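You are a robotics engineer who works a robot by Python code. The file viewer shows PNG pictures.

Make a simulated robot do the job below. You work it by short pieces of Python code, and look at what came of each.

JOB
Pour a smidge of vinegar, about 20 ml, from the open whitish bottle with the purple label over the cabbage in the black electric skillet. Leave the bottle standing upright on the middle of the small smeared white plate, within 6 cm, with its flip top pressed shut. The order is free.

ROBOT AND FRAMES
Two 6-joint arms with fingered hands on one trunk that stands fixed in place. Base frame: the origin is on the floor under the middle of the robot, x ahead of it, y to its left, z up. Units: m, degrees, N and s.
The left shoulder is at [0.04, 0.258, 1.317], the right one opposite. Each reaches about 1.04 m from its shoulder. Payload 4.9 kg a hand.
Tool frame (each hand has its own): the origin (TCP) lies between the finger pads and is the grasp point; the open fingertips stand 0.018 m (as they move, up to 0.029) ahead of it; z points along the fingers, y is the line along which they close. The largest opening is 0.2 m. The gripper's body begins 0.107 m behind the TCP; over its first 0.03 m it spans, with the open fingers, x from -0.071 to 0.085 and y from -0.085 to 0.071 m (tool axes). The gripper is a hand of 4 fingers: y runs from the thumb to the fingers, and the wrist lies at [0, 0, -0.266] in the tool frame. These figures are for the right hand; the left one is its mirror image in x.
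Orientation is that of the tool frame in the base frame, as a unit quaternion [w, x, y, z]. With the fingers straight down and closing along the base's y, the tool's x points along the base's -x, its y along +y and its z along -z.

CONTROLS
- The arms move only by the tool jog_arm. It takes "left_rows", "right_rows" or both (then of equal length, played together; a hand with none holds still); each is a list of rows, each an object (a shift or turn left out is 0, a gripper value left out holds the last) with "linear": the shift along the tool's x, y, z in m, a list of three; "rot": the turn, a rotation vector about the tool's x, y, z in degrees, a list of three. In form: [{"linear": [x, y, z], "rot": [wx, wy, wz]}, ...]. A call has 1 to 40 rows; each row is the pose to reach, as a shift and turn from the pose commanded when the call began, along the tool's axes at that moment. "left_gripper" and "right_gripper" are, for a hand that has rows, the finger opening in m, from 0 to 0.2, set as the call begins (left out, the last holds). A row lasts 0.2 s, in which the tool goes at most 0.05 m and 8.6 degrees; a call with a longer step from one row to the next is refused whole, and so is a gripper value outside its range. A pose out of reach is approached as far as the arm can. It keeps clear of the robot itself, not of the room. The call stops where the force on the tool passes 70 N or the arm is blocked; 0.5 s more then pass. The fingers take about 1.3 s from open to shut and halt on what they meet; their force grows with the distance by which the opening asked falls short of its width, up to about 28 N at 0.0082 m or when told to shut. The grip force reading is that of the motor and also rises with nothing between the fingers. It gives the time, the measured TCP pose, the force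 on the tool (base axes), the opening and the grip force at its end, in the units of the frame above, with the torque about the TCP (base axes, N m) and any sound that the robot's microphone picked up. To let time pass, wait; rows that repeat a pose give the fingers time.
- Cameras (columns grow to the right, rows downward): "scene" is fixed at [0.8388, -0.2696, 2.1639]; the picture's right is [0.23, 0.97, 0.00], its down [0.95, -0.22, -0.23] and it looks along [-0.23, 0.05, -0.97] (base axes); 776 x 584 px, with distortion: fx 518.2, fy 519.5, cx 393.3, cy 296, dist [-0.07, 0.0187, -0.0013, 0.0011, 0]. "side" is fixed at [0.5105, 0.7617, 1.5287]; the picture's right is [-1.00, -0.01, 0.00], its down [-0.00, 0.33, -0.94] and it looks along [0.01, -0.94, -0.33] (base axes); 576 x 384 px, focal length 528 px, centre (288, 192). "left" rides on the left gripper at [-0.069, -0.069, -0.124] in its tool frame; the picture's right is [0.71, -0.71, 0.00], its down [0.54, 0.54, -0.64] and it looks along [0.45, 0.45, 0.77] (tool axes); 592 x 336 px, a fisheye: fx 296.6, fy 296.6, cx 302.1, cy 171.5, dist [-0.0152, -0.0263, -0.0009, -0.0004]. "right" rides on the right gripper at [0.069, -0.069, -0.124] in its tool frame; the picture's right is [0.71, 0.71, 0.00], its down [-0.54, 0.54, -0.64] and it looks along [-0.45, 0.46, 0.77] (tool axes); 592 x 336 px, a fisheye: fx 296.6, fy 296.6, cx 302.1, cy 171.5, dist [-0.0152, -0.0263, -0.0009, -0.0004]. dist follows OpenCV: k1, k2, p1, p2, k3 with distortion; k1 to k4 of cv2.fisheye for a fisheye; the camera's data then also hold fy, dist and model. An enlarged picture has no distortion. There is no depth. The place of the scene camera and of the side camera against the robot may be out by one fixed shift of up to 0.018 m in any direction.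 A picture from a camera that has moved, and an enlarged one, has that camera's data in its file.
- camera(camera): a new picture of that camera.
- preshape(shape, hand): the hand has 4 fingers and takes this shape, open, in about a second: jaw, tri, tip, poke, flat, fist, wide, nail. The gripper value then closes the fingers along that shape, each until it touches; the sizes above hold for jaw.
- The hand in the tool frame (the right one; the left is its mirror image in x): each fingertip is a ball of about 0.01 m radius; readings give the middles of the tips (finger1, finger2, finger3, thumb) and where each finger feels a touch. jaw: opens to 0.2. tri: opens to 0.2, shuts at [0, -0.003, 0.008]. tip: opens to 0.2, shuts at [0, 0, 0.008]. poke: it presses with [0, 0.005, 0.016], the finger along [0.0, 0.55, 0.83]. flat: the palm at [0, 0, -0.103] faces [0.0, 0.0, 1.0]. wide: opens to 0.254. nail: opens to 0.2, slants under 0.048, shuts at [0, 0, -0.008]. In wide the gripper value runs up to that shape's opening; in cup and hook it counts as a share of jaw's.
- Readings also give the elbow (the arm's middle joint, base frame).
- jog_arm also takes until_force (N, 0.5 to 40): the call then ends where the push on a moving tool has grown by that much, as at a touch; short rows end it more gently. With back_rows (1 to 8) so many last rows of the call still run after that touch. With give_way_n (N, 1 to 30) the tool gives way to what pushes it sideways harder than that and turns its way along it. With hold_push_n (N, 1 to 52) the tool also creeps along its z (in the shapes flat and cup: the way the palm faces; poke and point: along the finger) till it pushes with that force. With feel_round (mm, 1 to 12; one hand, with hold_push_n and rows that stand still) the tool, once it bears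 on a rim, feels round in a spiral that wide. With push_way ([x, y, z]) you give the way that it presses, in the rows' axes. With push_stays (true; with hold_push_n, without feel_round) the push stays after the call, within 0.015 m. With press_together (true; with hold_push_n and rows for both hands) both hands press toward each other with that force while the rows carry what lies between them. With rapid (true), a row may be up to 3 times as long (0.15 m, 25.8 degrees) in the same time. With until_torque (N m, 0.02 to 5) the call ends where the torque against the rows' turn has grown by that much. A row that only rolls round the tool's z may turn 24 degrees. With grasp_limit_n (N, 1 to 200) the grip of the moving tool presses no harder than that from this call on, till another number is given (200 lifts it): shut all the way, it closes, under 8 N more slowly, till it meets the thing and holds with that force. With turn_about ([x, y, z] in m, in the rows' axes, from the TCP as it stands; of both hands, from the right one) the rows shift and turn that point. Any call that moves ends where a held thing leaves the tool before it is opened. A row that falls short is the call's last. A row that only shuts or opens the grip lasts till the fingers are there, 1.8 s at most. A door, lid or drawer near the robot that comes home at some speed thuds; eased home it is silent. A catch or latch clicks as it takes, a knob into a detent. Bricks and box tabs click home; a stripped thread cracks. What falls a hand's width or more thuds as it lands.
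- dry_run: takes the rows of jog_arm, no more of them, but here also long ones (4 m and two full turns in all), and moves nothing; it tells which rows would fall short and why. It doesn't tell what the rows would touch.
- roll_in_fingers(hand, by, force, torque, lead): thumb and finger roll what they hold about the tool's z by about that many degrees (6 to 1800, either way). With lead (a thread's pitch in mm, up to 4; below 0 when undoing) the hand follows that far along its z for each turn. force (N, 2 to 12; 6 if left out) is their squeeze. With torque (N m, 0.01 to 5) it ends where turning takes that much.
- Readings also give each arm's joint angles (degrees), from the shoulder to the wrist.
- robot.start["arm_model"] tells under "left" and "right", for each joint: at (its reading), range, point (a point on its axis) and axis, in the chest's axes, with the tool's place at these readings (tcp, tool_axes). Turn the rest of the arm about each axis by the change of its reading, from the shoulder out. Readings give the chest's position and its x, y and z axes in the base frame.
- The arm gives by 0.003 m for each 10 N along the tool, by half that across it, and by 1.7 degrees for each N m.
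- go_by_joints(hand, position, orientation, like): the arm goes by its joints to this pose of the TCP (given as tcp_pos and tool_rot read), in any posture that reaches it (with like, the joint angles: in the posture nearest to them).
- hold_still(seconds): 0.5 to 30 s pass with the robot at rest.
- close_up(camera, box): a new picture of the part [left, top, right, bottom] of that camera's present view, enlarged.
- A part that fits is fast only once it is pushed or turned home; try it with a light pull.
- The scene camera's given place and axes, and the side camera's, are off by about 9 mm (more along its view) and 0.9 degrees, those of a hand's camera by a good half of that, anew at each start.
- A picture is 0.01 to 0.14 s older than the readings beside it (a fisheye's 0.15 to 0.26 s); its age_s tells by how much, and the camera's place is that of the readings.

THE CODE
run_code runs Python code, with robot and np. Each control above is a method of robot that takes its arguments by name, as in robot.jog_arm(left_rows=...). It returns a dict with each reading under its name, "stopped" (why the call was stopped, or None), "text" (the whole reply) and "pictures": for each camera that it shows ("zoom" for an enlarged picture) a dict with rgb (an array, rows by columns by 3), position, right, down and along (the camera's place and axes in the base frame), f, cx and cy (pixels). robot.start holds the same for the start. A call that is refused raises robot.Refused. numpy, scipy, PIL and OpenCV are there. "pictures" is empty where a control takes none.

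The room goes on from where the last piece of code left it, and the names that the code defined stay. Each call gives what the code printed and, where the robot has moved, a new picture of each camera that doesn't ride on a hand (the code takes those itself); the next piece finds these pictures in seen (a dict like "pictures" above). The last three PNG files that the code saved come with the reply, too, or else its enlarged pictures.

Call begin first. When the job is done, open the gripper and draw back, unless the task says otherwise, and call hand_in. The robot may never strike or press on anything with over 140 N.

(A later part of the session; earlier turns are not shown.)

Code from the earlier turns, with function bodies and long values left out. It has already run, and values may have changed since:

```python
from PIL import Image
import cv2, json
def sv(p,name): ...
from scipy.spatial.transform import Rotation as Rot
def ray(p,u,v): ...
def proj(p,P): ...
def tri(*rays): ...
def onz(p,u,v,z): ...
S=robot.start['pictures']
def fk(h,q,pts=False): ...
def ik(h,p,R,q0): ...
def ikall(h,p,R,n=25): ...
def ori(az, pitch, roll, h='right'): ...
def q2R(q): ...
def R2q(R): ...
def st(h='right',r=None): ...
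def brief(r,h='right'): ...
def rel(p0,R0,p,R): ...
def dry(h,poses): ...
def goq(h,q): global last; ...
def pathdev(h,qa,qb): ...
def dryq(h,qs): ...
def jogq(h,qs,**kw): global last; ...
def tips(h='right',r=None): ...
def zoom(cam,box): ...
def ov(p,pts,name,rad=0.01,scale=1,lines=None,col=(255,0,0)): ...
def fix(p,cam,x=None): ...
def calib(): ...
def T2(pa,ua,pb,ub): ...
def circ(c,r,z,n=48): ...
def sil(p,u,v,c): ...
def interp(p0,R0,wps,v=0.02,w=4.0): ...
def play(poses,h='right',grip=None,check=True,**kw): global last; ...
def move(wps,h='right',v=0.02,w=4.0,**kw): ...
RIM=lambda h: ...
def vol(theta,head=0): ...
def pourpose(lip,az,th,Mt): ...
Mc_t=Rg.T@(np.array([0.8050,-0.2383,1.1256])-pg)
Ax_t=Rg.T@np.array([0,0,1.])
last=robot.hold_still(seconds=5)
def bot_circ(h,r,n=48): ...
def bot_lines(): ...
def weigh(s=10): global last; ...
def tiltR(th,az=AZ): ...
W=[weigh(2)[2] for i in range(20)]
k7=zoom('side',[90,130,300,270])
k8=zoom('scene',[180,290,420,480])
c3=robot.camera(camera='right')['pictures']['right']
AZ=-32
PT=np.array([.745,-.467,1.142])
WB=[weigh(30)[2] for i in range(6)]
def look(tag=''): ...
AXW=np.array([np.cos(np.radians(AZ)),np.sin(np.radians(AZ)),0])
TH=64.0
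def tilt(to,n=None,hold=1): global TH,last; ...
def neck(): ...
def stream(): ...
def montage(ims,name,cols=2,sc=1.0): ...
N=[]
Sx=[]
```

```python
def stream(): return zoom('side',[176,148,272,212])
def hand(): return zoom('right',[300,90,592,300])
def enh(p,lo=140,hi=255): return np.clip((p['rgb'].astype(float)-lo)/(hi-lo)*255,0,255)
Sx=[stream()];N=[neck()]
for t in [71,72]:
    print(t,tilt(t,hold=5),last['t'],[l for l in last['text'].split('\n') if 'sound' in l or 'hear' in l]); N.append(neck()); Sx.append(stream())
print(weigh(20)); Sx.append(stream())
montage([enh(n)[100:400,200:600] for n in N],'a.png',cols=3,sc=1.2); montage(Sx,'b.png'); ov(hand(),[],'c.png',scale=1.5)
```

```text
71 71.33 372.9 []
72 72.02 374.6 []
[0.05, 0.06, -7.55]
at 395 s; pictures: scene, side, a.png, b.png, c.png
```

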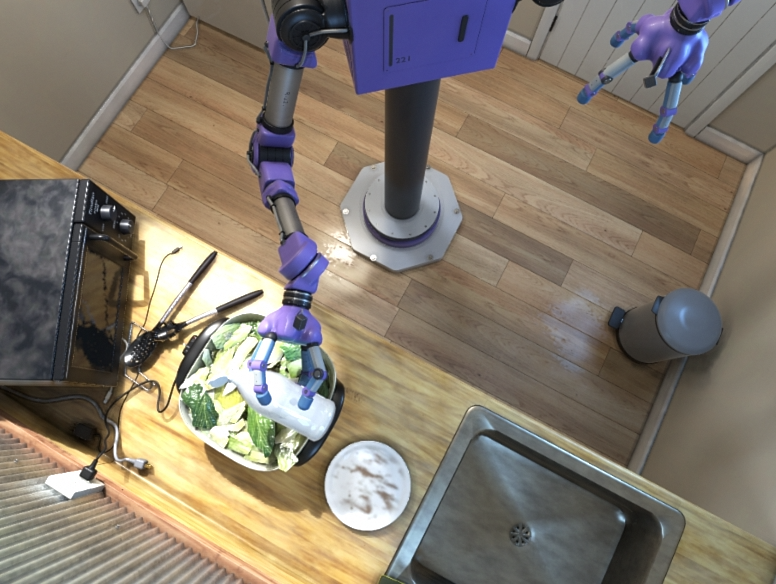

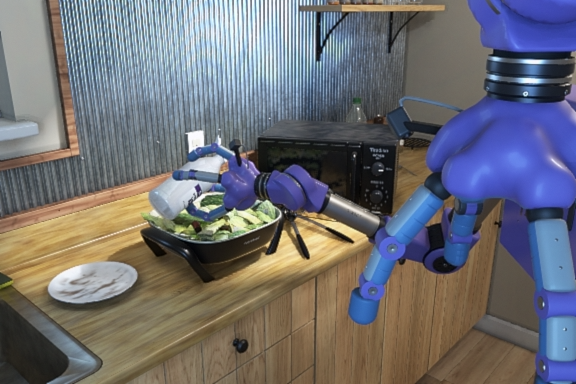

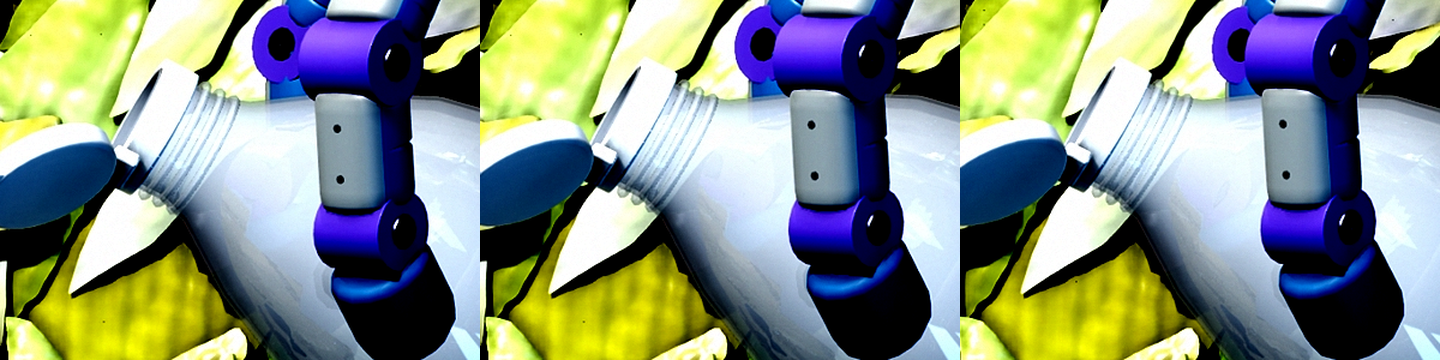

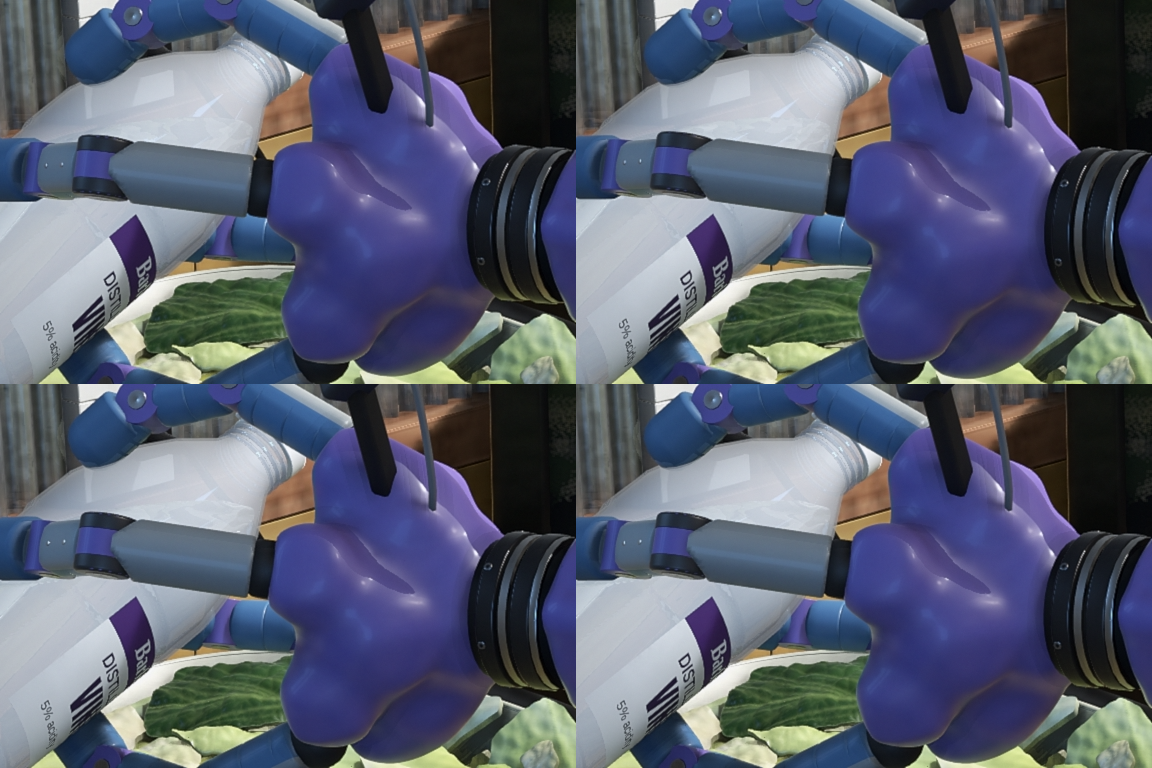

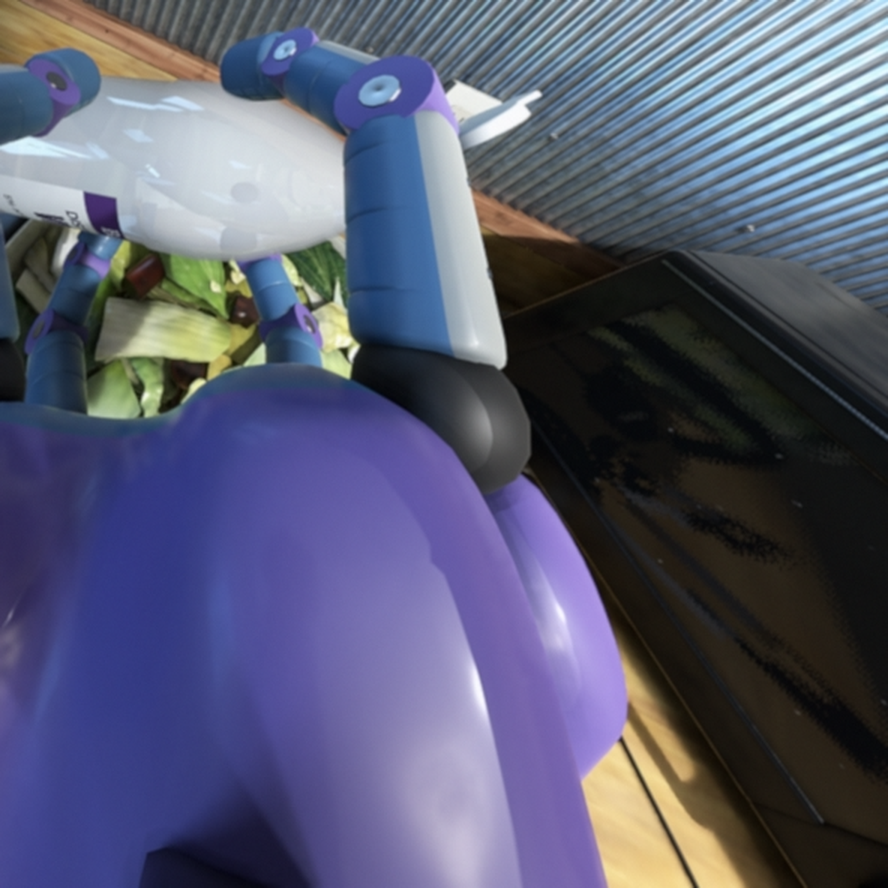

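```python
def crop(p): return p['rgb'][30:384,170:350]
def steps(ts,wait=20,stop=-7.45):
    Sx=[];N=[]
    for t in ts:
        a=tilt(t,hold=3); Sx.append(crop(stream())); N.append(enh(neck())[100:400,230:530])
        w=weigh(wait); Sx.append(crop(stream())); print(t,a,w,last['t'],[l for l in last['text'].split('\n') if not l.startswith(('left_','right_','chest','t:'))])
        if w[2]>stop: break
    montage(N,'a.png',cols=len(N),sc=1.2); montage(Sx,'b.png',cols=len(Sx),sc=1.4)
steps([72.5,73,73.5])
```

```text
72.5 72.84 [0.0, 0.02, -7.57] 415.8 []
73 73.52 [-0.02, 0.06, -7.53] 437.0 []
73.5 74.17 [0.0, -0.06, -7.48] 458.5 []
at 458 s; pictures: scene, side, a.png, b.png
```

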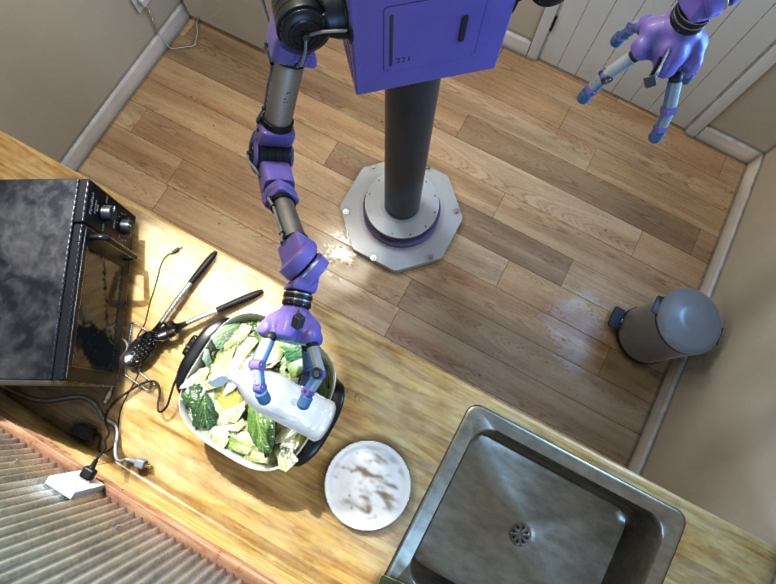

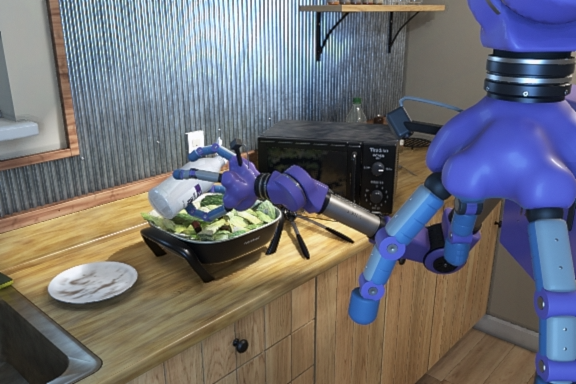

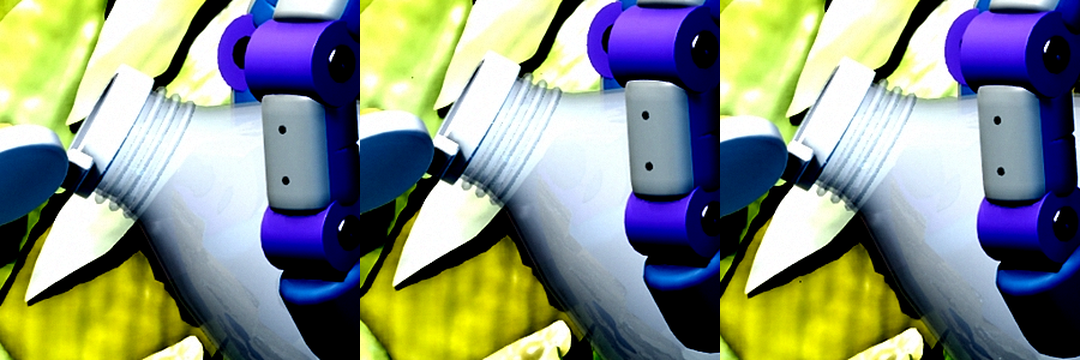

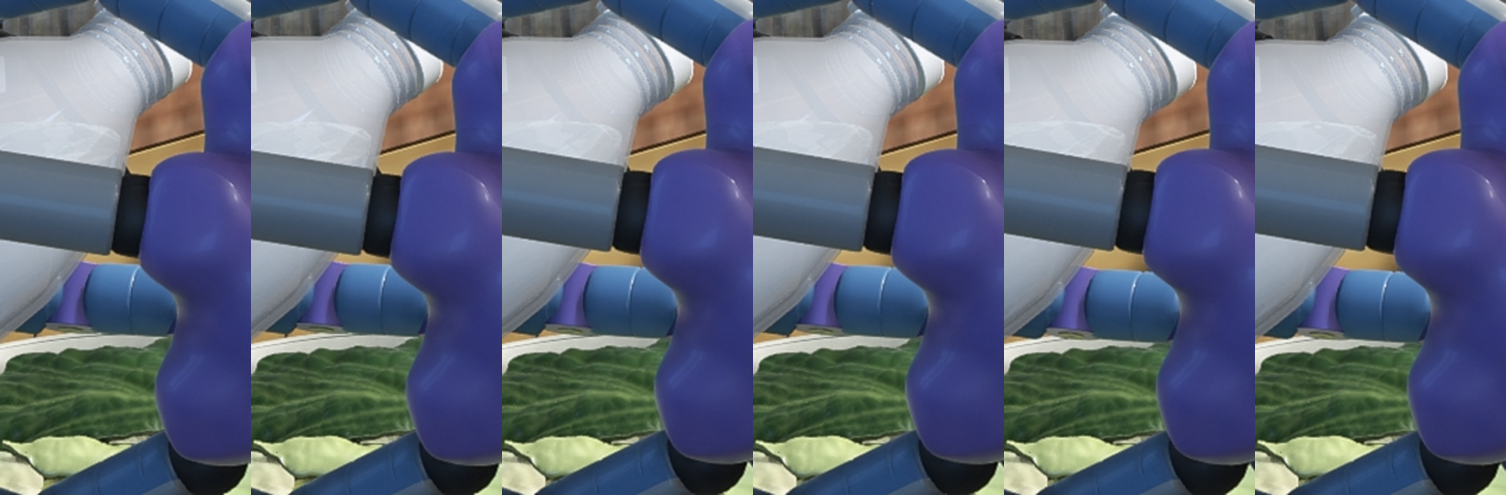

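```python
w=weigh(30); print(w)
if w[2]<-7.46: steps([74,74.5],wait=30,stop=-7.46)
```

```text
[-0.03, 0.01, -7.56]
74 74.25 [0.04, 0.01, -7.53] 519.6 []
74.5 75.0 [-0.04, 0.01, -7.56] 550.7 []
at 551 s; pictures: scene, side, a.png, b.png
```

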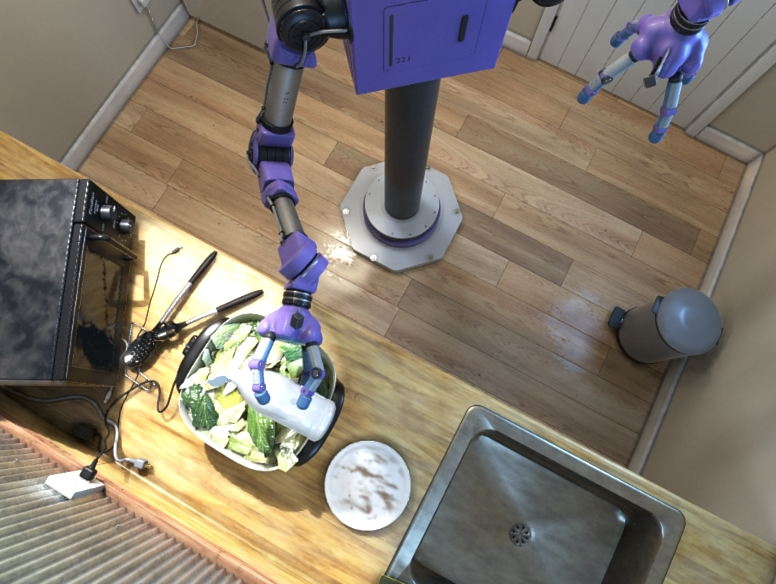

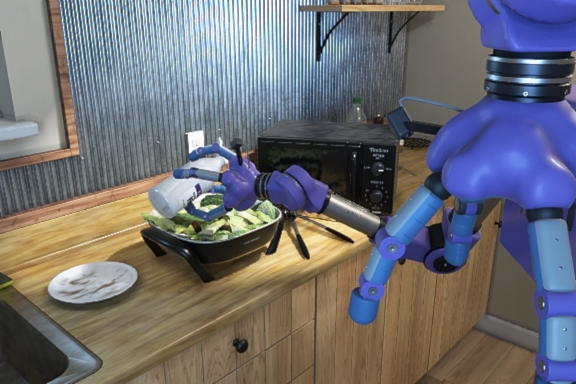

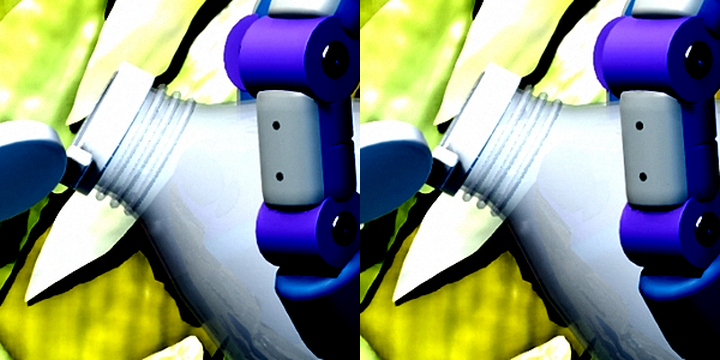

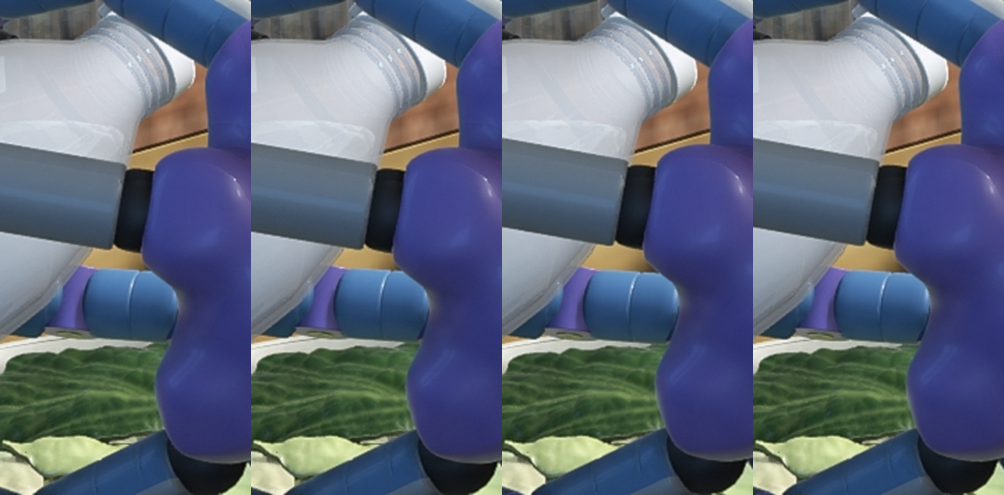

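```python
def patch(p): 
    g=cv2.GaussianBlur(p['rgb'].astype(np.float32),(0,0),1.0); return g[110:134,280:312]
def diff(p,ref):
    d=patch(p)-patch(ref); d-=np.median(d,axis=(0,1)); return float(np.abs(d.mean(0)).max())
ref=stream(); print('noise',[round(diff(stream(),ref),1) for i in range(3)])
def probe(ts,thr=7):
    global ref
    Sx=[]
    for t in ts:
        a=tilt(t,hold=2); hit=False
        for k in range(4):
            p=stream(); d=diff(p,ref); print(t,a,'t',last['t'],round(d,1))
            if k in(0,3) or d>thr: Sx.append(p['rgb'][50:200,240:340])
            if d>thr: hit=True;break
            weigh(0.7)
        if hit:
            tilt(t-2,n=2,hold=3); print('back',last['t']); break
        ref=p; w=weigh(20); print(w)
        if w[2]>-7.44: break
    montage(Sx,'b.png',cols=len(Sx),sc=2.5)
probe([75,75.5])
```

```text
noise [0.4, 0.4, 0.5]
75 75.59 t 551.6 6.1
75 75.59 t 552.6 5.9
75 75.59 t 553.3 6.0
75 75.59 t 554.0 6.1
[0.01, 0.0, -7.57]
75.5 75.66 t 575.5 0.4
75.5 75.66 t 576.2 0.3
75.5 75.66 t 576.9 0.5
75.5 75.66 t 577.6 0.4
[-0.03, -0.12, -7.53]
at 598 s; pictures: scene, side, b.png
```

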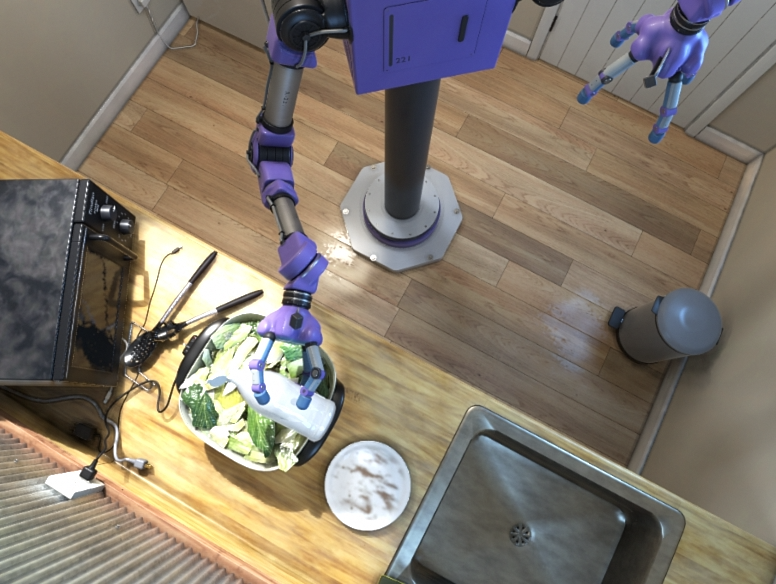

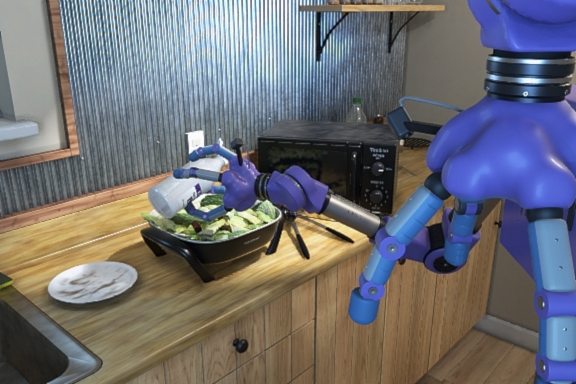

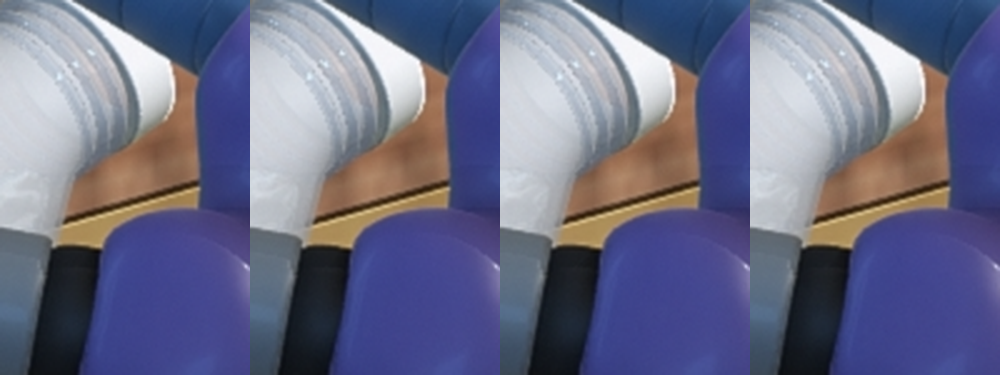

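```python
def patch(p): 
    g=cv2.GaussianBlur(p['rgb'].astype(np.float32),(0,0),1.0); return g[116:126,284:312]
ref=stream()
probe([76,76.5],thr=7)
sv({'rgb':enh(neck())},'a.png')
```

```text
76 76.36 t 599.2 1.5
76 76.36 t 600.0 1.5
76 76.36 t 600.7 1.6
76 76.36 t 601.4 1.6
[-0.02, 0.06, -7.49]
76.5 77.11 t 623.0 1.6
76.5 77.11 t 623.9 6.5
76.5 77.11 t 624.8 6.8
76.5 77.11 t 625.5 6.9
[-0.01, 0.01, -7.57]
at 646 s; pictures: scene, side, b.png, a.png
```

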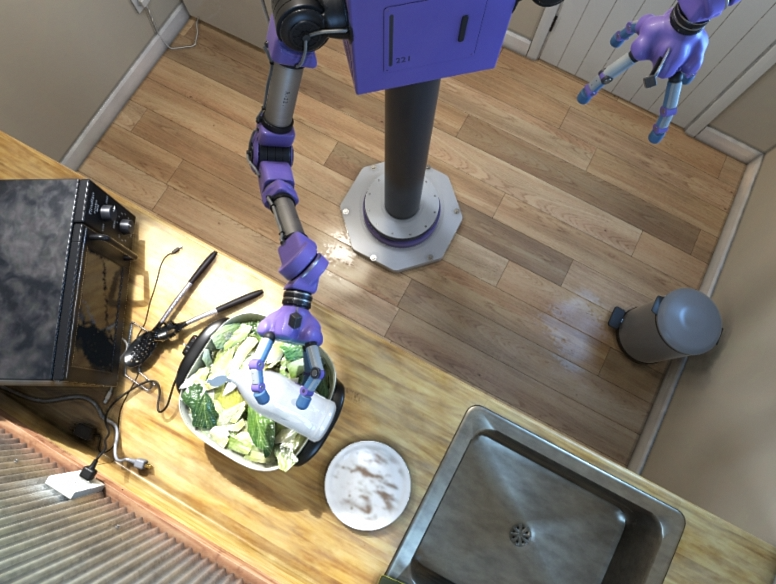

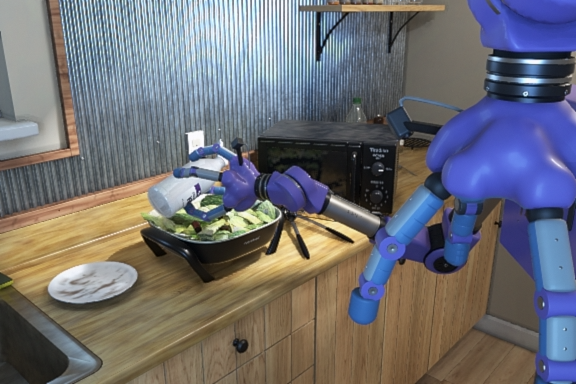

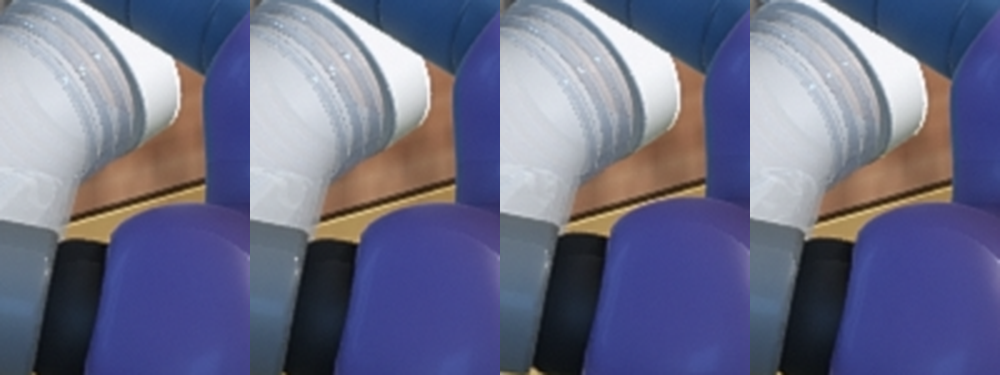

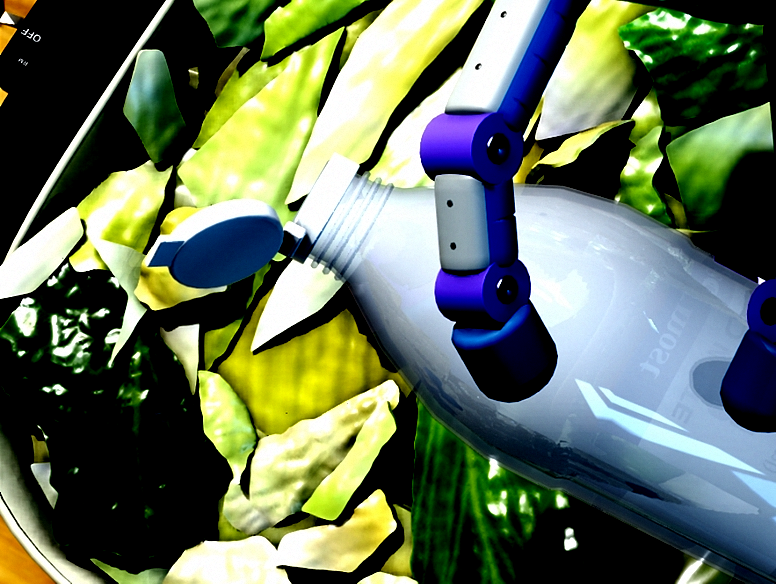

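```python
ref=stream()
probe([77,77.5],thr=8)
sv({'rgb':enh(neck())},'a.png')
```

```text
77 77.42 t 647.1 10.7
back 648.6
at 649 s; pictures: scene, side, b.png, a.png
```

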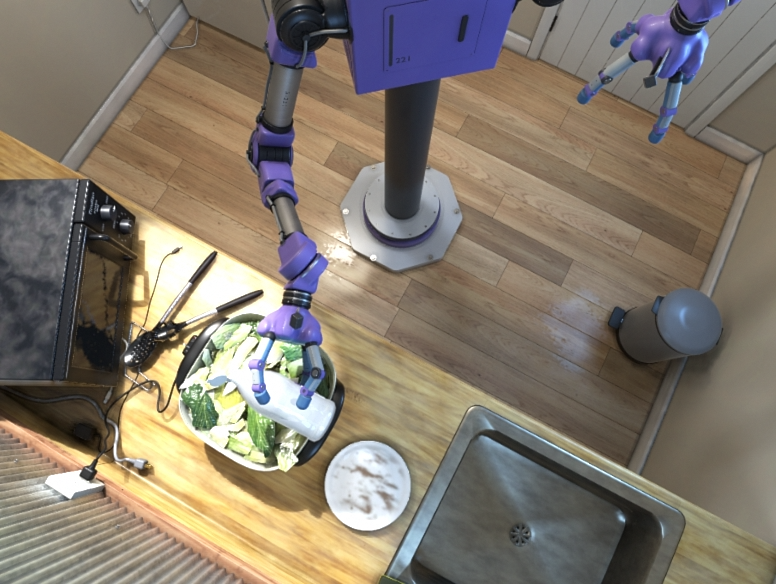

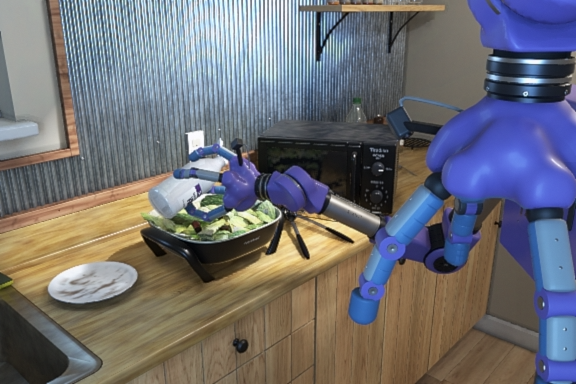

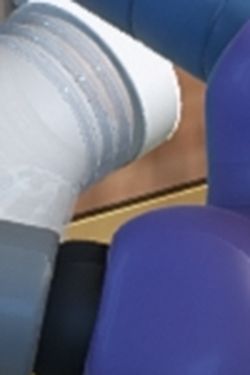

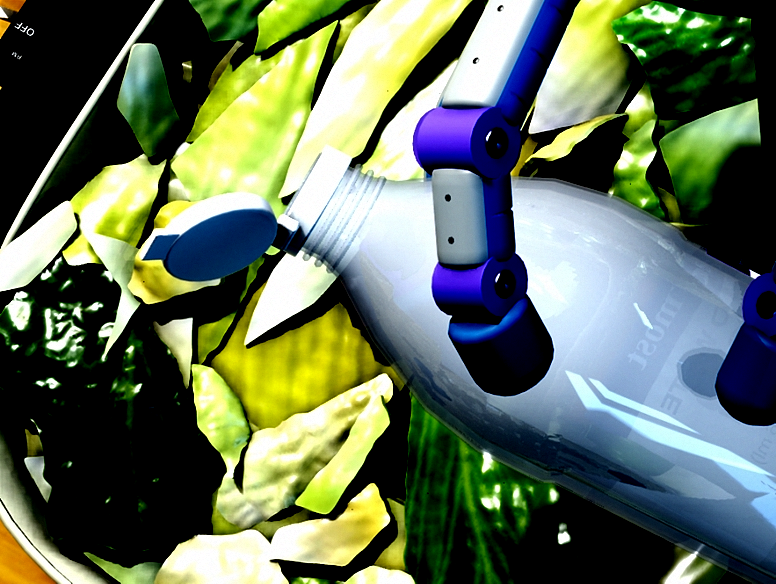

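```python
im=np.array(Image.open('b.png').resize((100,150),Image.LANCZOS)).astype(float); rf=ref['rgb'][50:200,240:340].astype(float)
now=stream()['rgb'][50:200,240:340].astype(float)
montage([rf,im,np.clip(128+4*(im-rf),0,255),now],'b.png',cols=4,sc=3.5)
W=[weigh(30)[2] for i in range(3)]; print(W,np.mean(W))
```

```text
[-7.55, -7.49, -7.56] -7.533333333333332
at 739 s; pictures: scene, side, b.png
```

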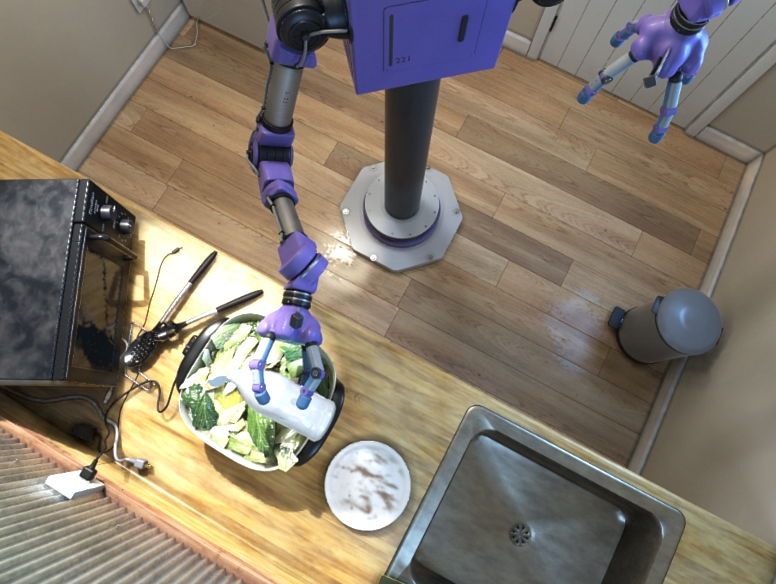

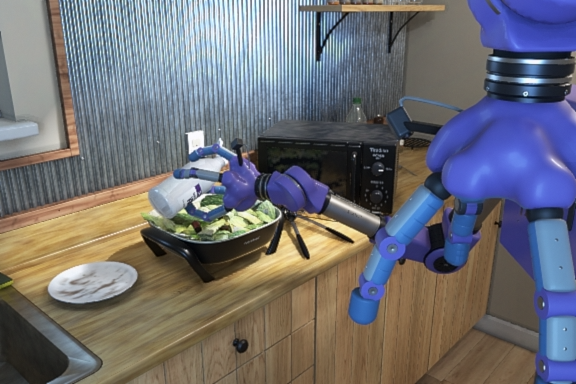

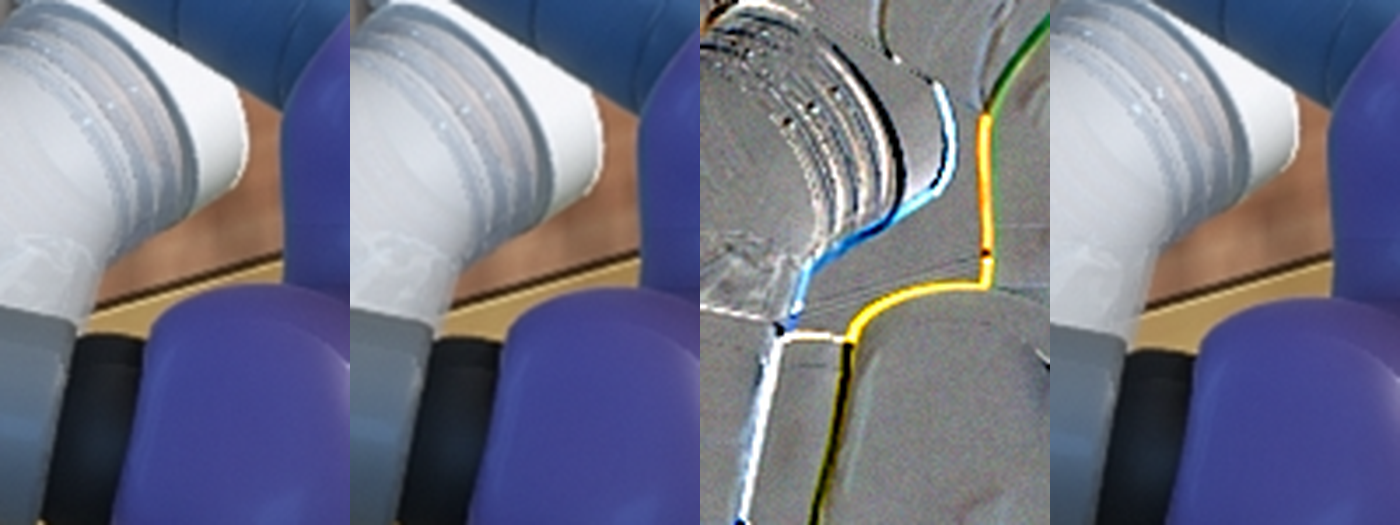

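```python
def patch(p): 
    g=cv2.GaussianBlur(p['rgb'].astype(np.float32),(0,0),0.8); return g[115:130,291:317]
def diff(p,ref):
    d=patch(p)-patch(ref); return float(np.abs(np.median(d,axis=0)).max())
print(tilt(76.5,hold=3)); ref=stream()
probe([77,77.5],thr=7)
```

```text
76.86
77 77.67 t 741.2 1.3
77 77.67 t 742.3 1.4
77 77.67 t 743.0 1.3
77 77.67 t 743.7 1.3
[0.04, 0.01, -7.53]
77.5 77.67 t 765.4 1.6
77.5 77.67 t 766.6 0.9
77.5 77.67 t 767.3 1.7
77.5 77.67 t 768.0 1.1
[0.0, 0.03, -7.49]
at 789 s; pictures: scene, side, b.png
```

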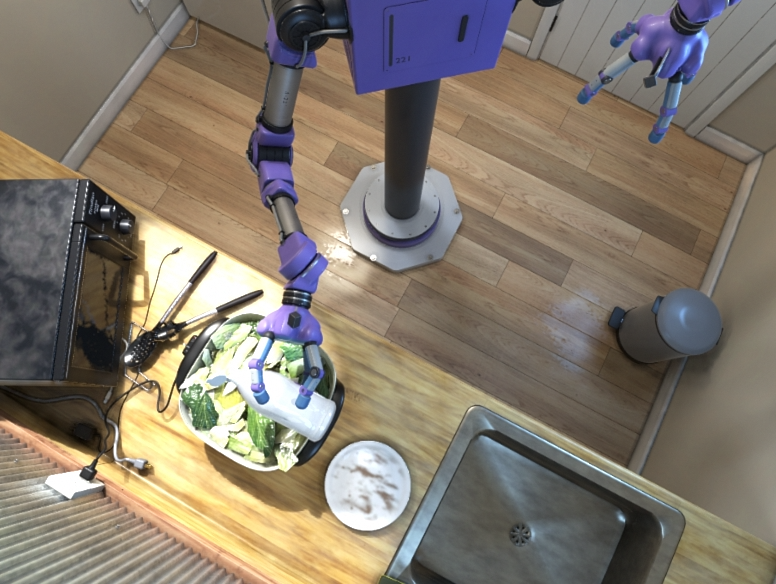

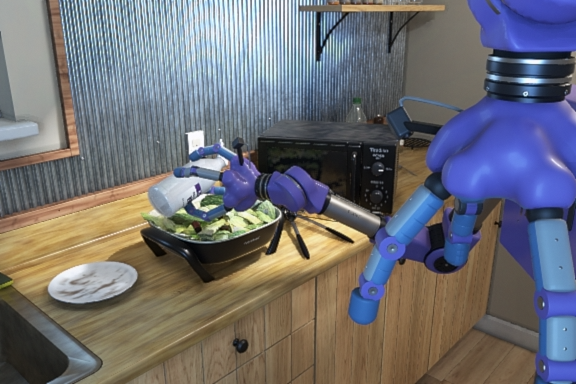

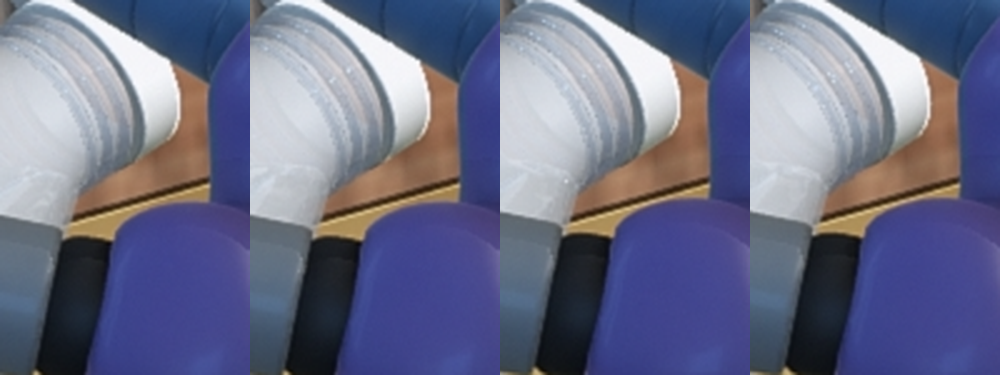

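```python
za=zoom('scene',[200,350,350,460]); zb=zoom('side',[135,135,255,230]); zc=robot.camera(camera='right')['pictures']['right']
ZA=fix(za,'scene');ZB=fix(zb,'side')
ov(ZA,[],'a.png',scale=1.5,lines=bot_lines()); ov(ZB,[],'b.png',scale=2,lines=bot_lines()); ov(zc,[],'c.png',scale=2); brief(last)
```

```text
t 788.7 stopped None
   right_tcp_pos [0.7443, -0.4678, 1.141]
   right_tool_rot [-0.062, 0.641, -0.331, 0.69]
   right_wrist_force [0.5, -0.2, -8.1]
   right_mean force [0.0, 0.03, -7.49]
   right_wrist_torque [-0.16, 0.15, 0.0]
   right_gripper_width 0.0965
   right_gripper_force 22.3
   right_fingertips [[0.0506, -0.0121, 0.0064], [-0.007, 0.0552, 0.0081], [-0.0607, 0.009, 0.0085], [-0.0001, -0.0593, 0.0065]]
   right_touch [[0.0461, -0.0088, 0.0064], [-0.0039, 0.0491, 0.007], [-0.0566, 0.0053, 0.0084], [-0.0039, -0.0534, 0.0081]]
   right_joint angles [11.1, 23.6, 0.0, 109.4, 144.5, 50.1, -29.2]
   right_elbow [0.1382, -0.4085, 0.9865]
at 789 s; pictures: a.png, b.png, c.png
```

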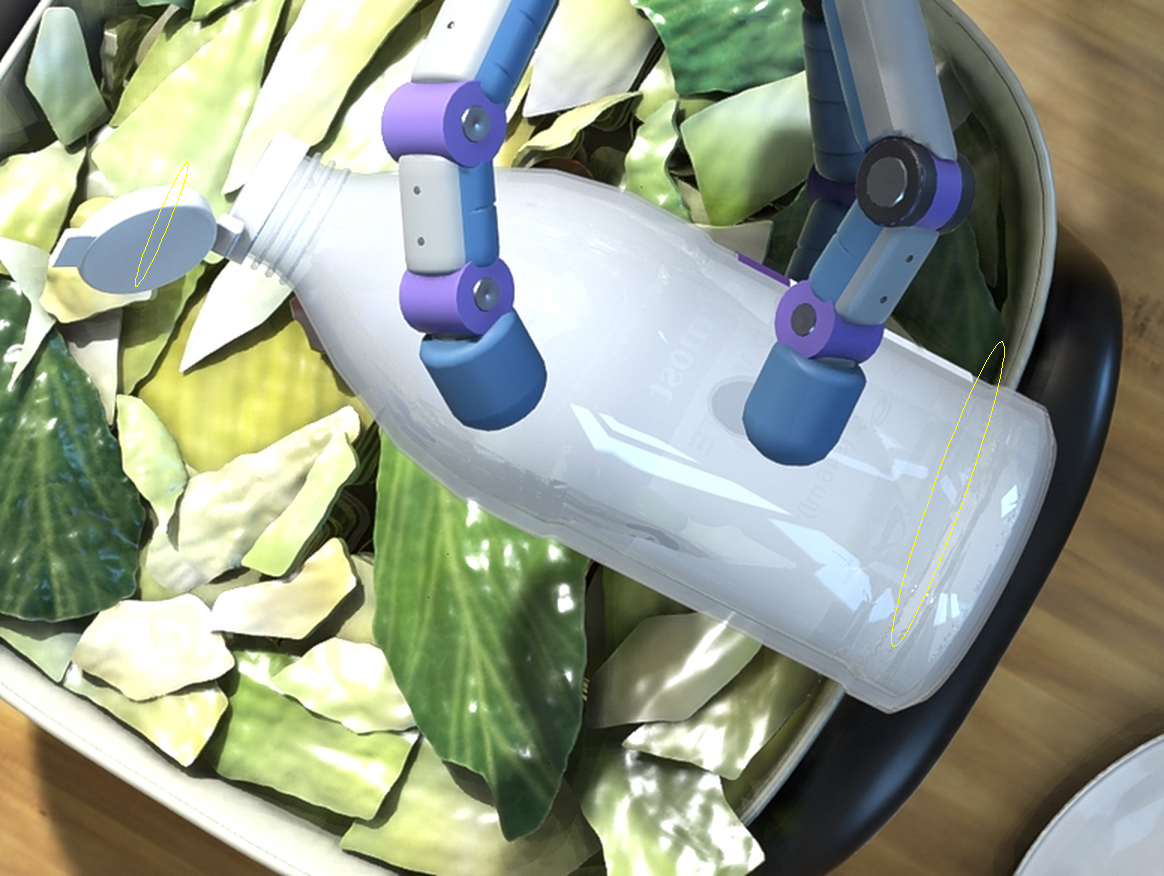

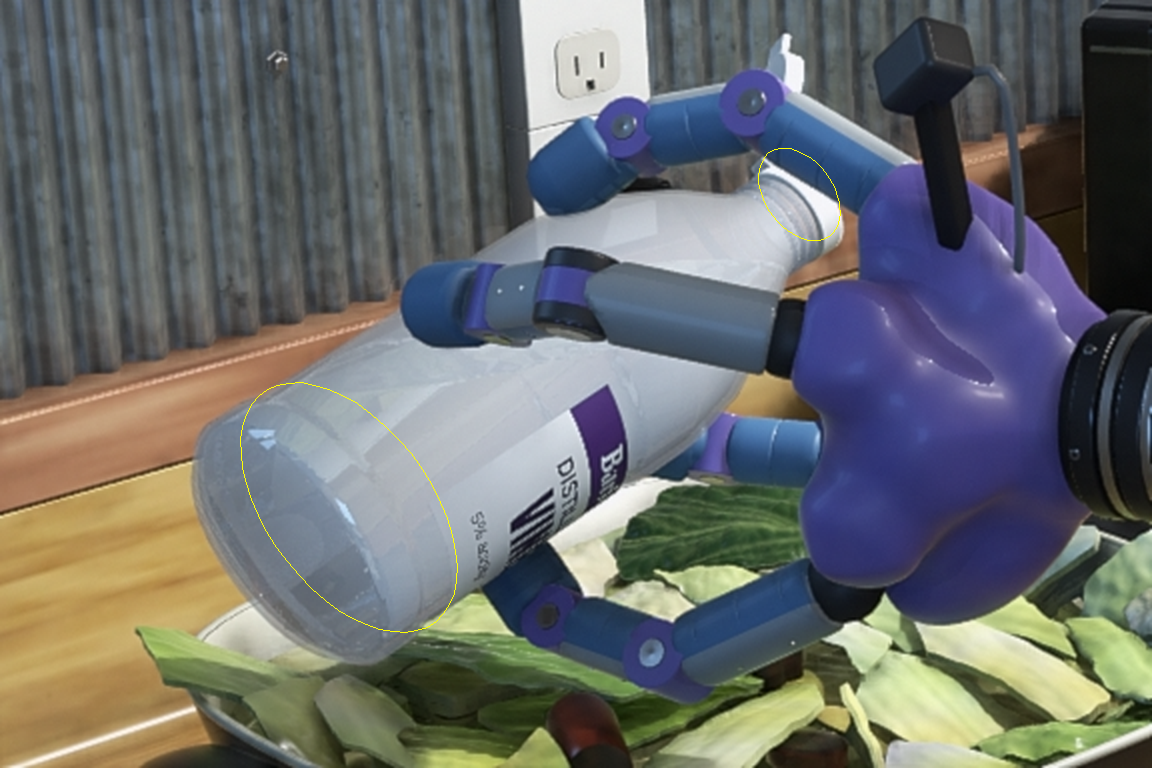

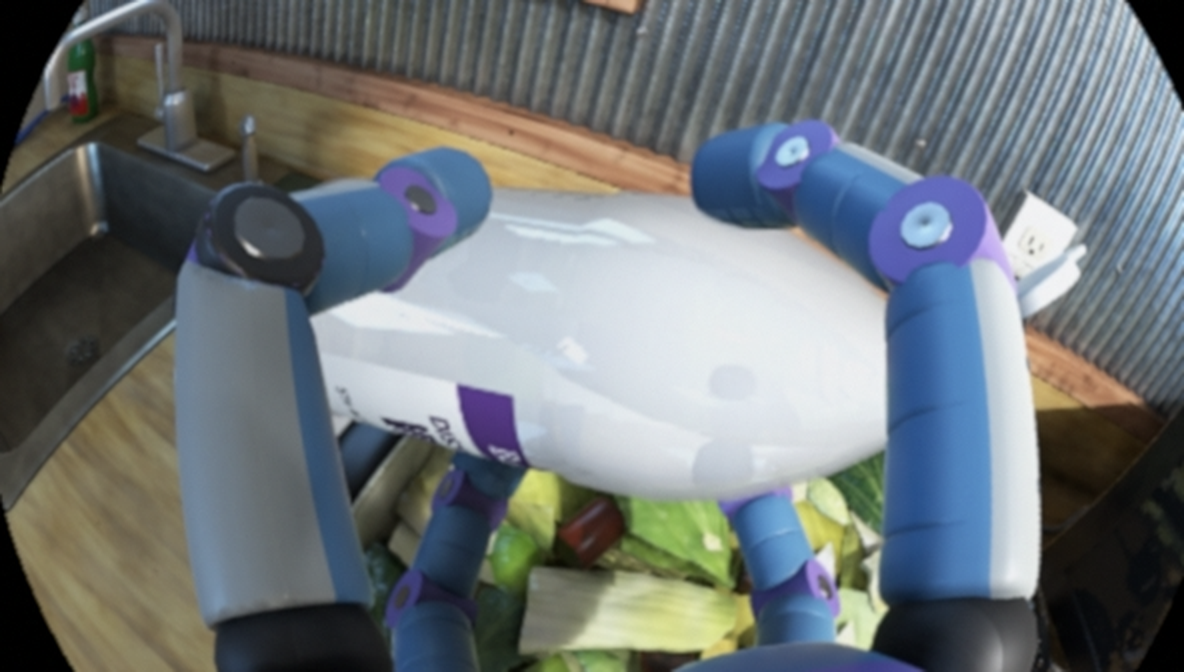

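```python
m,e1=tri(ray(ZA,252/1.5,197/1.5),ray(ZB,805/2,196/2)); b,e2=tri(ray(ZA,975/1.5,563/1.5),ray(ZB,288/2,542/2))
a=(m-b)/np.linalg.norm(m-b); print(m,e1,b,e2,np.linalg.norm(m-b),'tilt',np.degrees(np.arccos(a[2])),'az',np.degrees(np.arctan2(a[1],a[0])))
p,R=st(); print('old',p+R@Mc_t,R@Ax_t)
Mc_t=R.T@(m-p); Ax_t=R.T@a; print(Mc_t,Ax_t)
ov(ZA,[],'a.png',scale=1,lines=bot_lines()+[bot_circ(.116,.0437)]); ov(ZB,[],'b.png',scale=1.5,lines=bot_lines()+[bot_circ(.116,.0437)])
```

```text
[ 0.6836 -0.5434  1.1732] [0.0023, 0.0023] [ 0.815  -0.3906  1.1129] [0.0009, 0.0009] 0.21032733721469662 tilt 73.32244057775848 az -130.6898001737324
old [ 0.6867 -0.5676  1.1678] [-0.5197 -0.8272  0.2136]
[ 0.0761  0.0617 -0.0289] [ 0.7189  0.6193 -0.3155]
at 789 s; pictures: a.png, b.png
```

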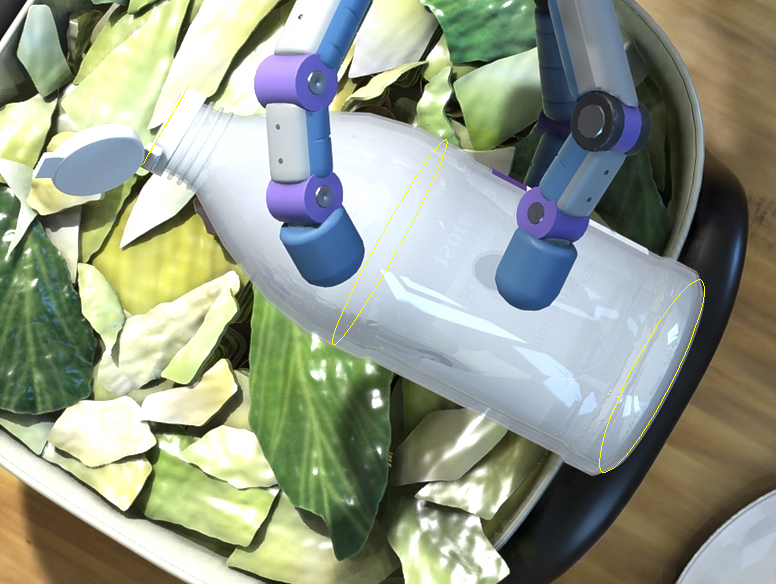

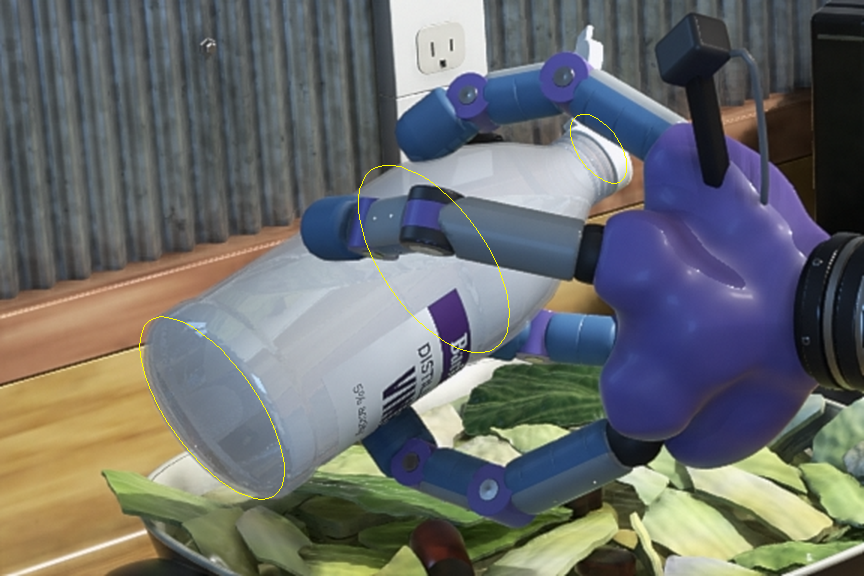

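```python
def probe(ts,thr=7,wait=15):
    global ref
    Sx=[]
    for t in ts:
        a=tilt(t,hold=2); hit=False
        for k in range(4):
            p=stream(); d=diff(p,ref); print(t,a,'t',last['t'],round(d,1),last['right_gripper_width'])
            if k in(0,3) or d>thr: Sx.append(p['rgb'][50:200,240:340])
            if d>thr: hit=True;break
            weigh(0.6)
        if hit:
            tilt(t-2,n=2,hold=3); print('back',last['t']); break
        ref=p; w=weigh(wait); print(w)
        if w[2]>-7.43: break
    montage(Sx,'b.png',cols=len(Sx),sc=2.5)
ref=stream(); probe([78,78.5,79])
```

```text
78 74.04 t 789.6 1.6 0.0965
78 74.04 t 790.7 1.5 0.0965
78 74.04 t 791.3 1.3 0.0965
78 74.04 t 791.9 1.4 0.0965
[-0.01, -0.05, -7.59]
78.5 74.77 t 808.3 4.7 0.0965
78.5 74.77 t 809.1 4.3 0.0965
78.5 74.77 t 809.7 4.2 0.0965
78.5 74.77 t 810.6 4.2 0.0965
[0.0, -0.06, -7.59]
79 74.77 t 827.0 0.9 0.0965
79 74.77 t 827.6 1.1 0.0964
79 74.77 t 828.2 1.0 0.0964
79 74.77 t 828.8 1.0 0.0964
[-0.01, -0.02, -7.49]
at 844 s; pictures: scene, side, b.png
```

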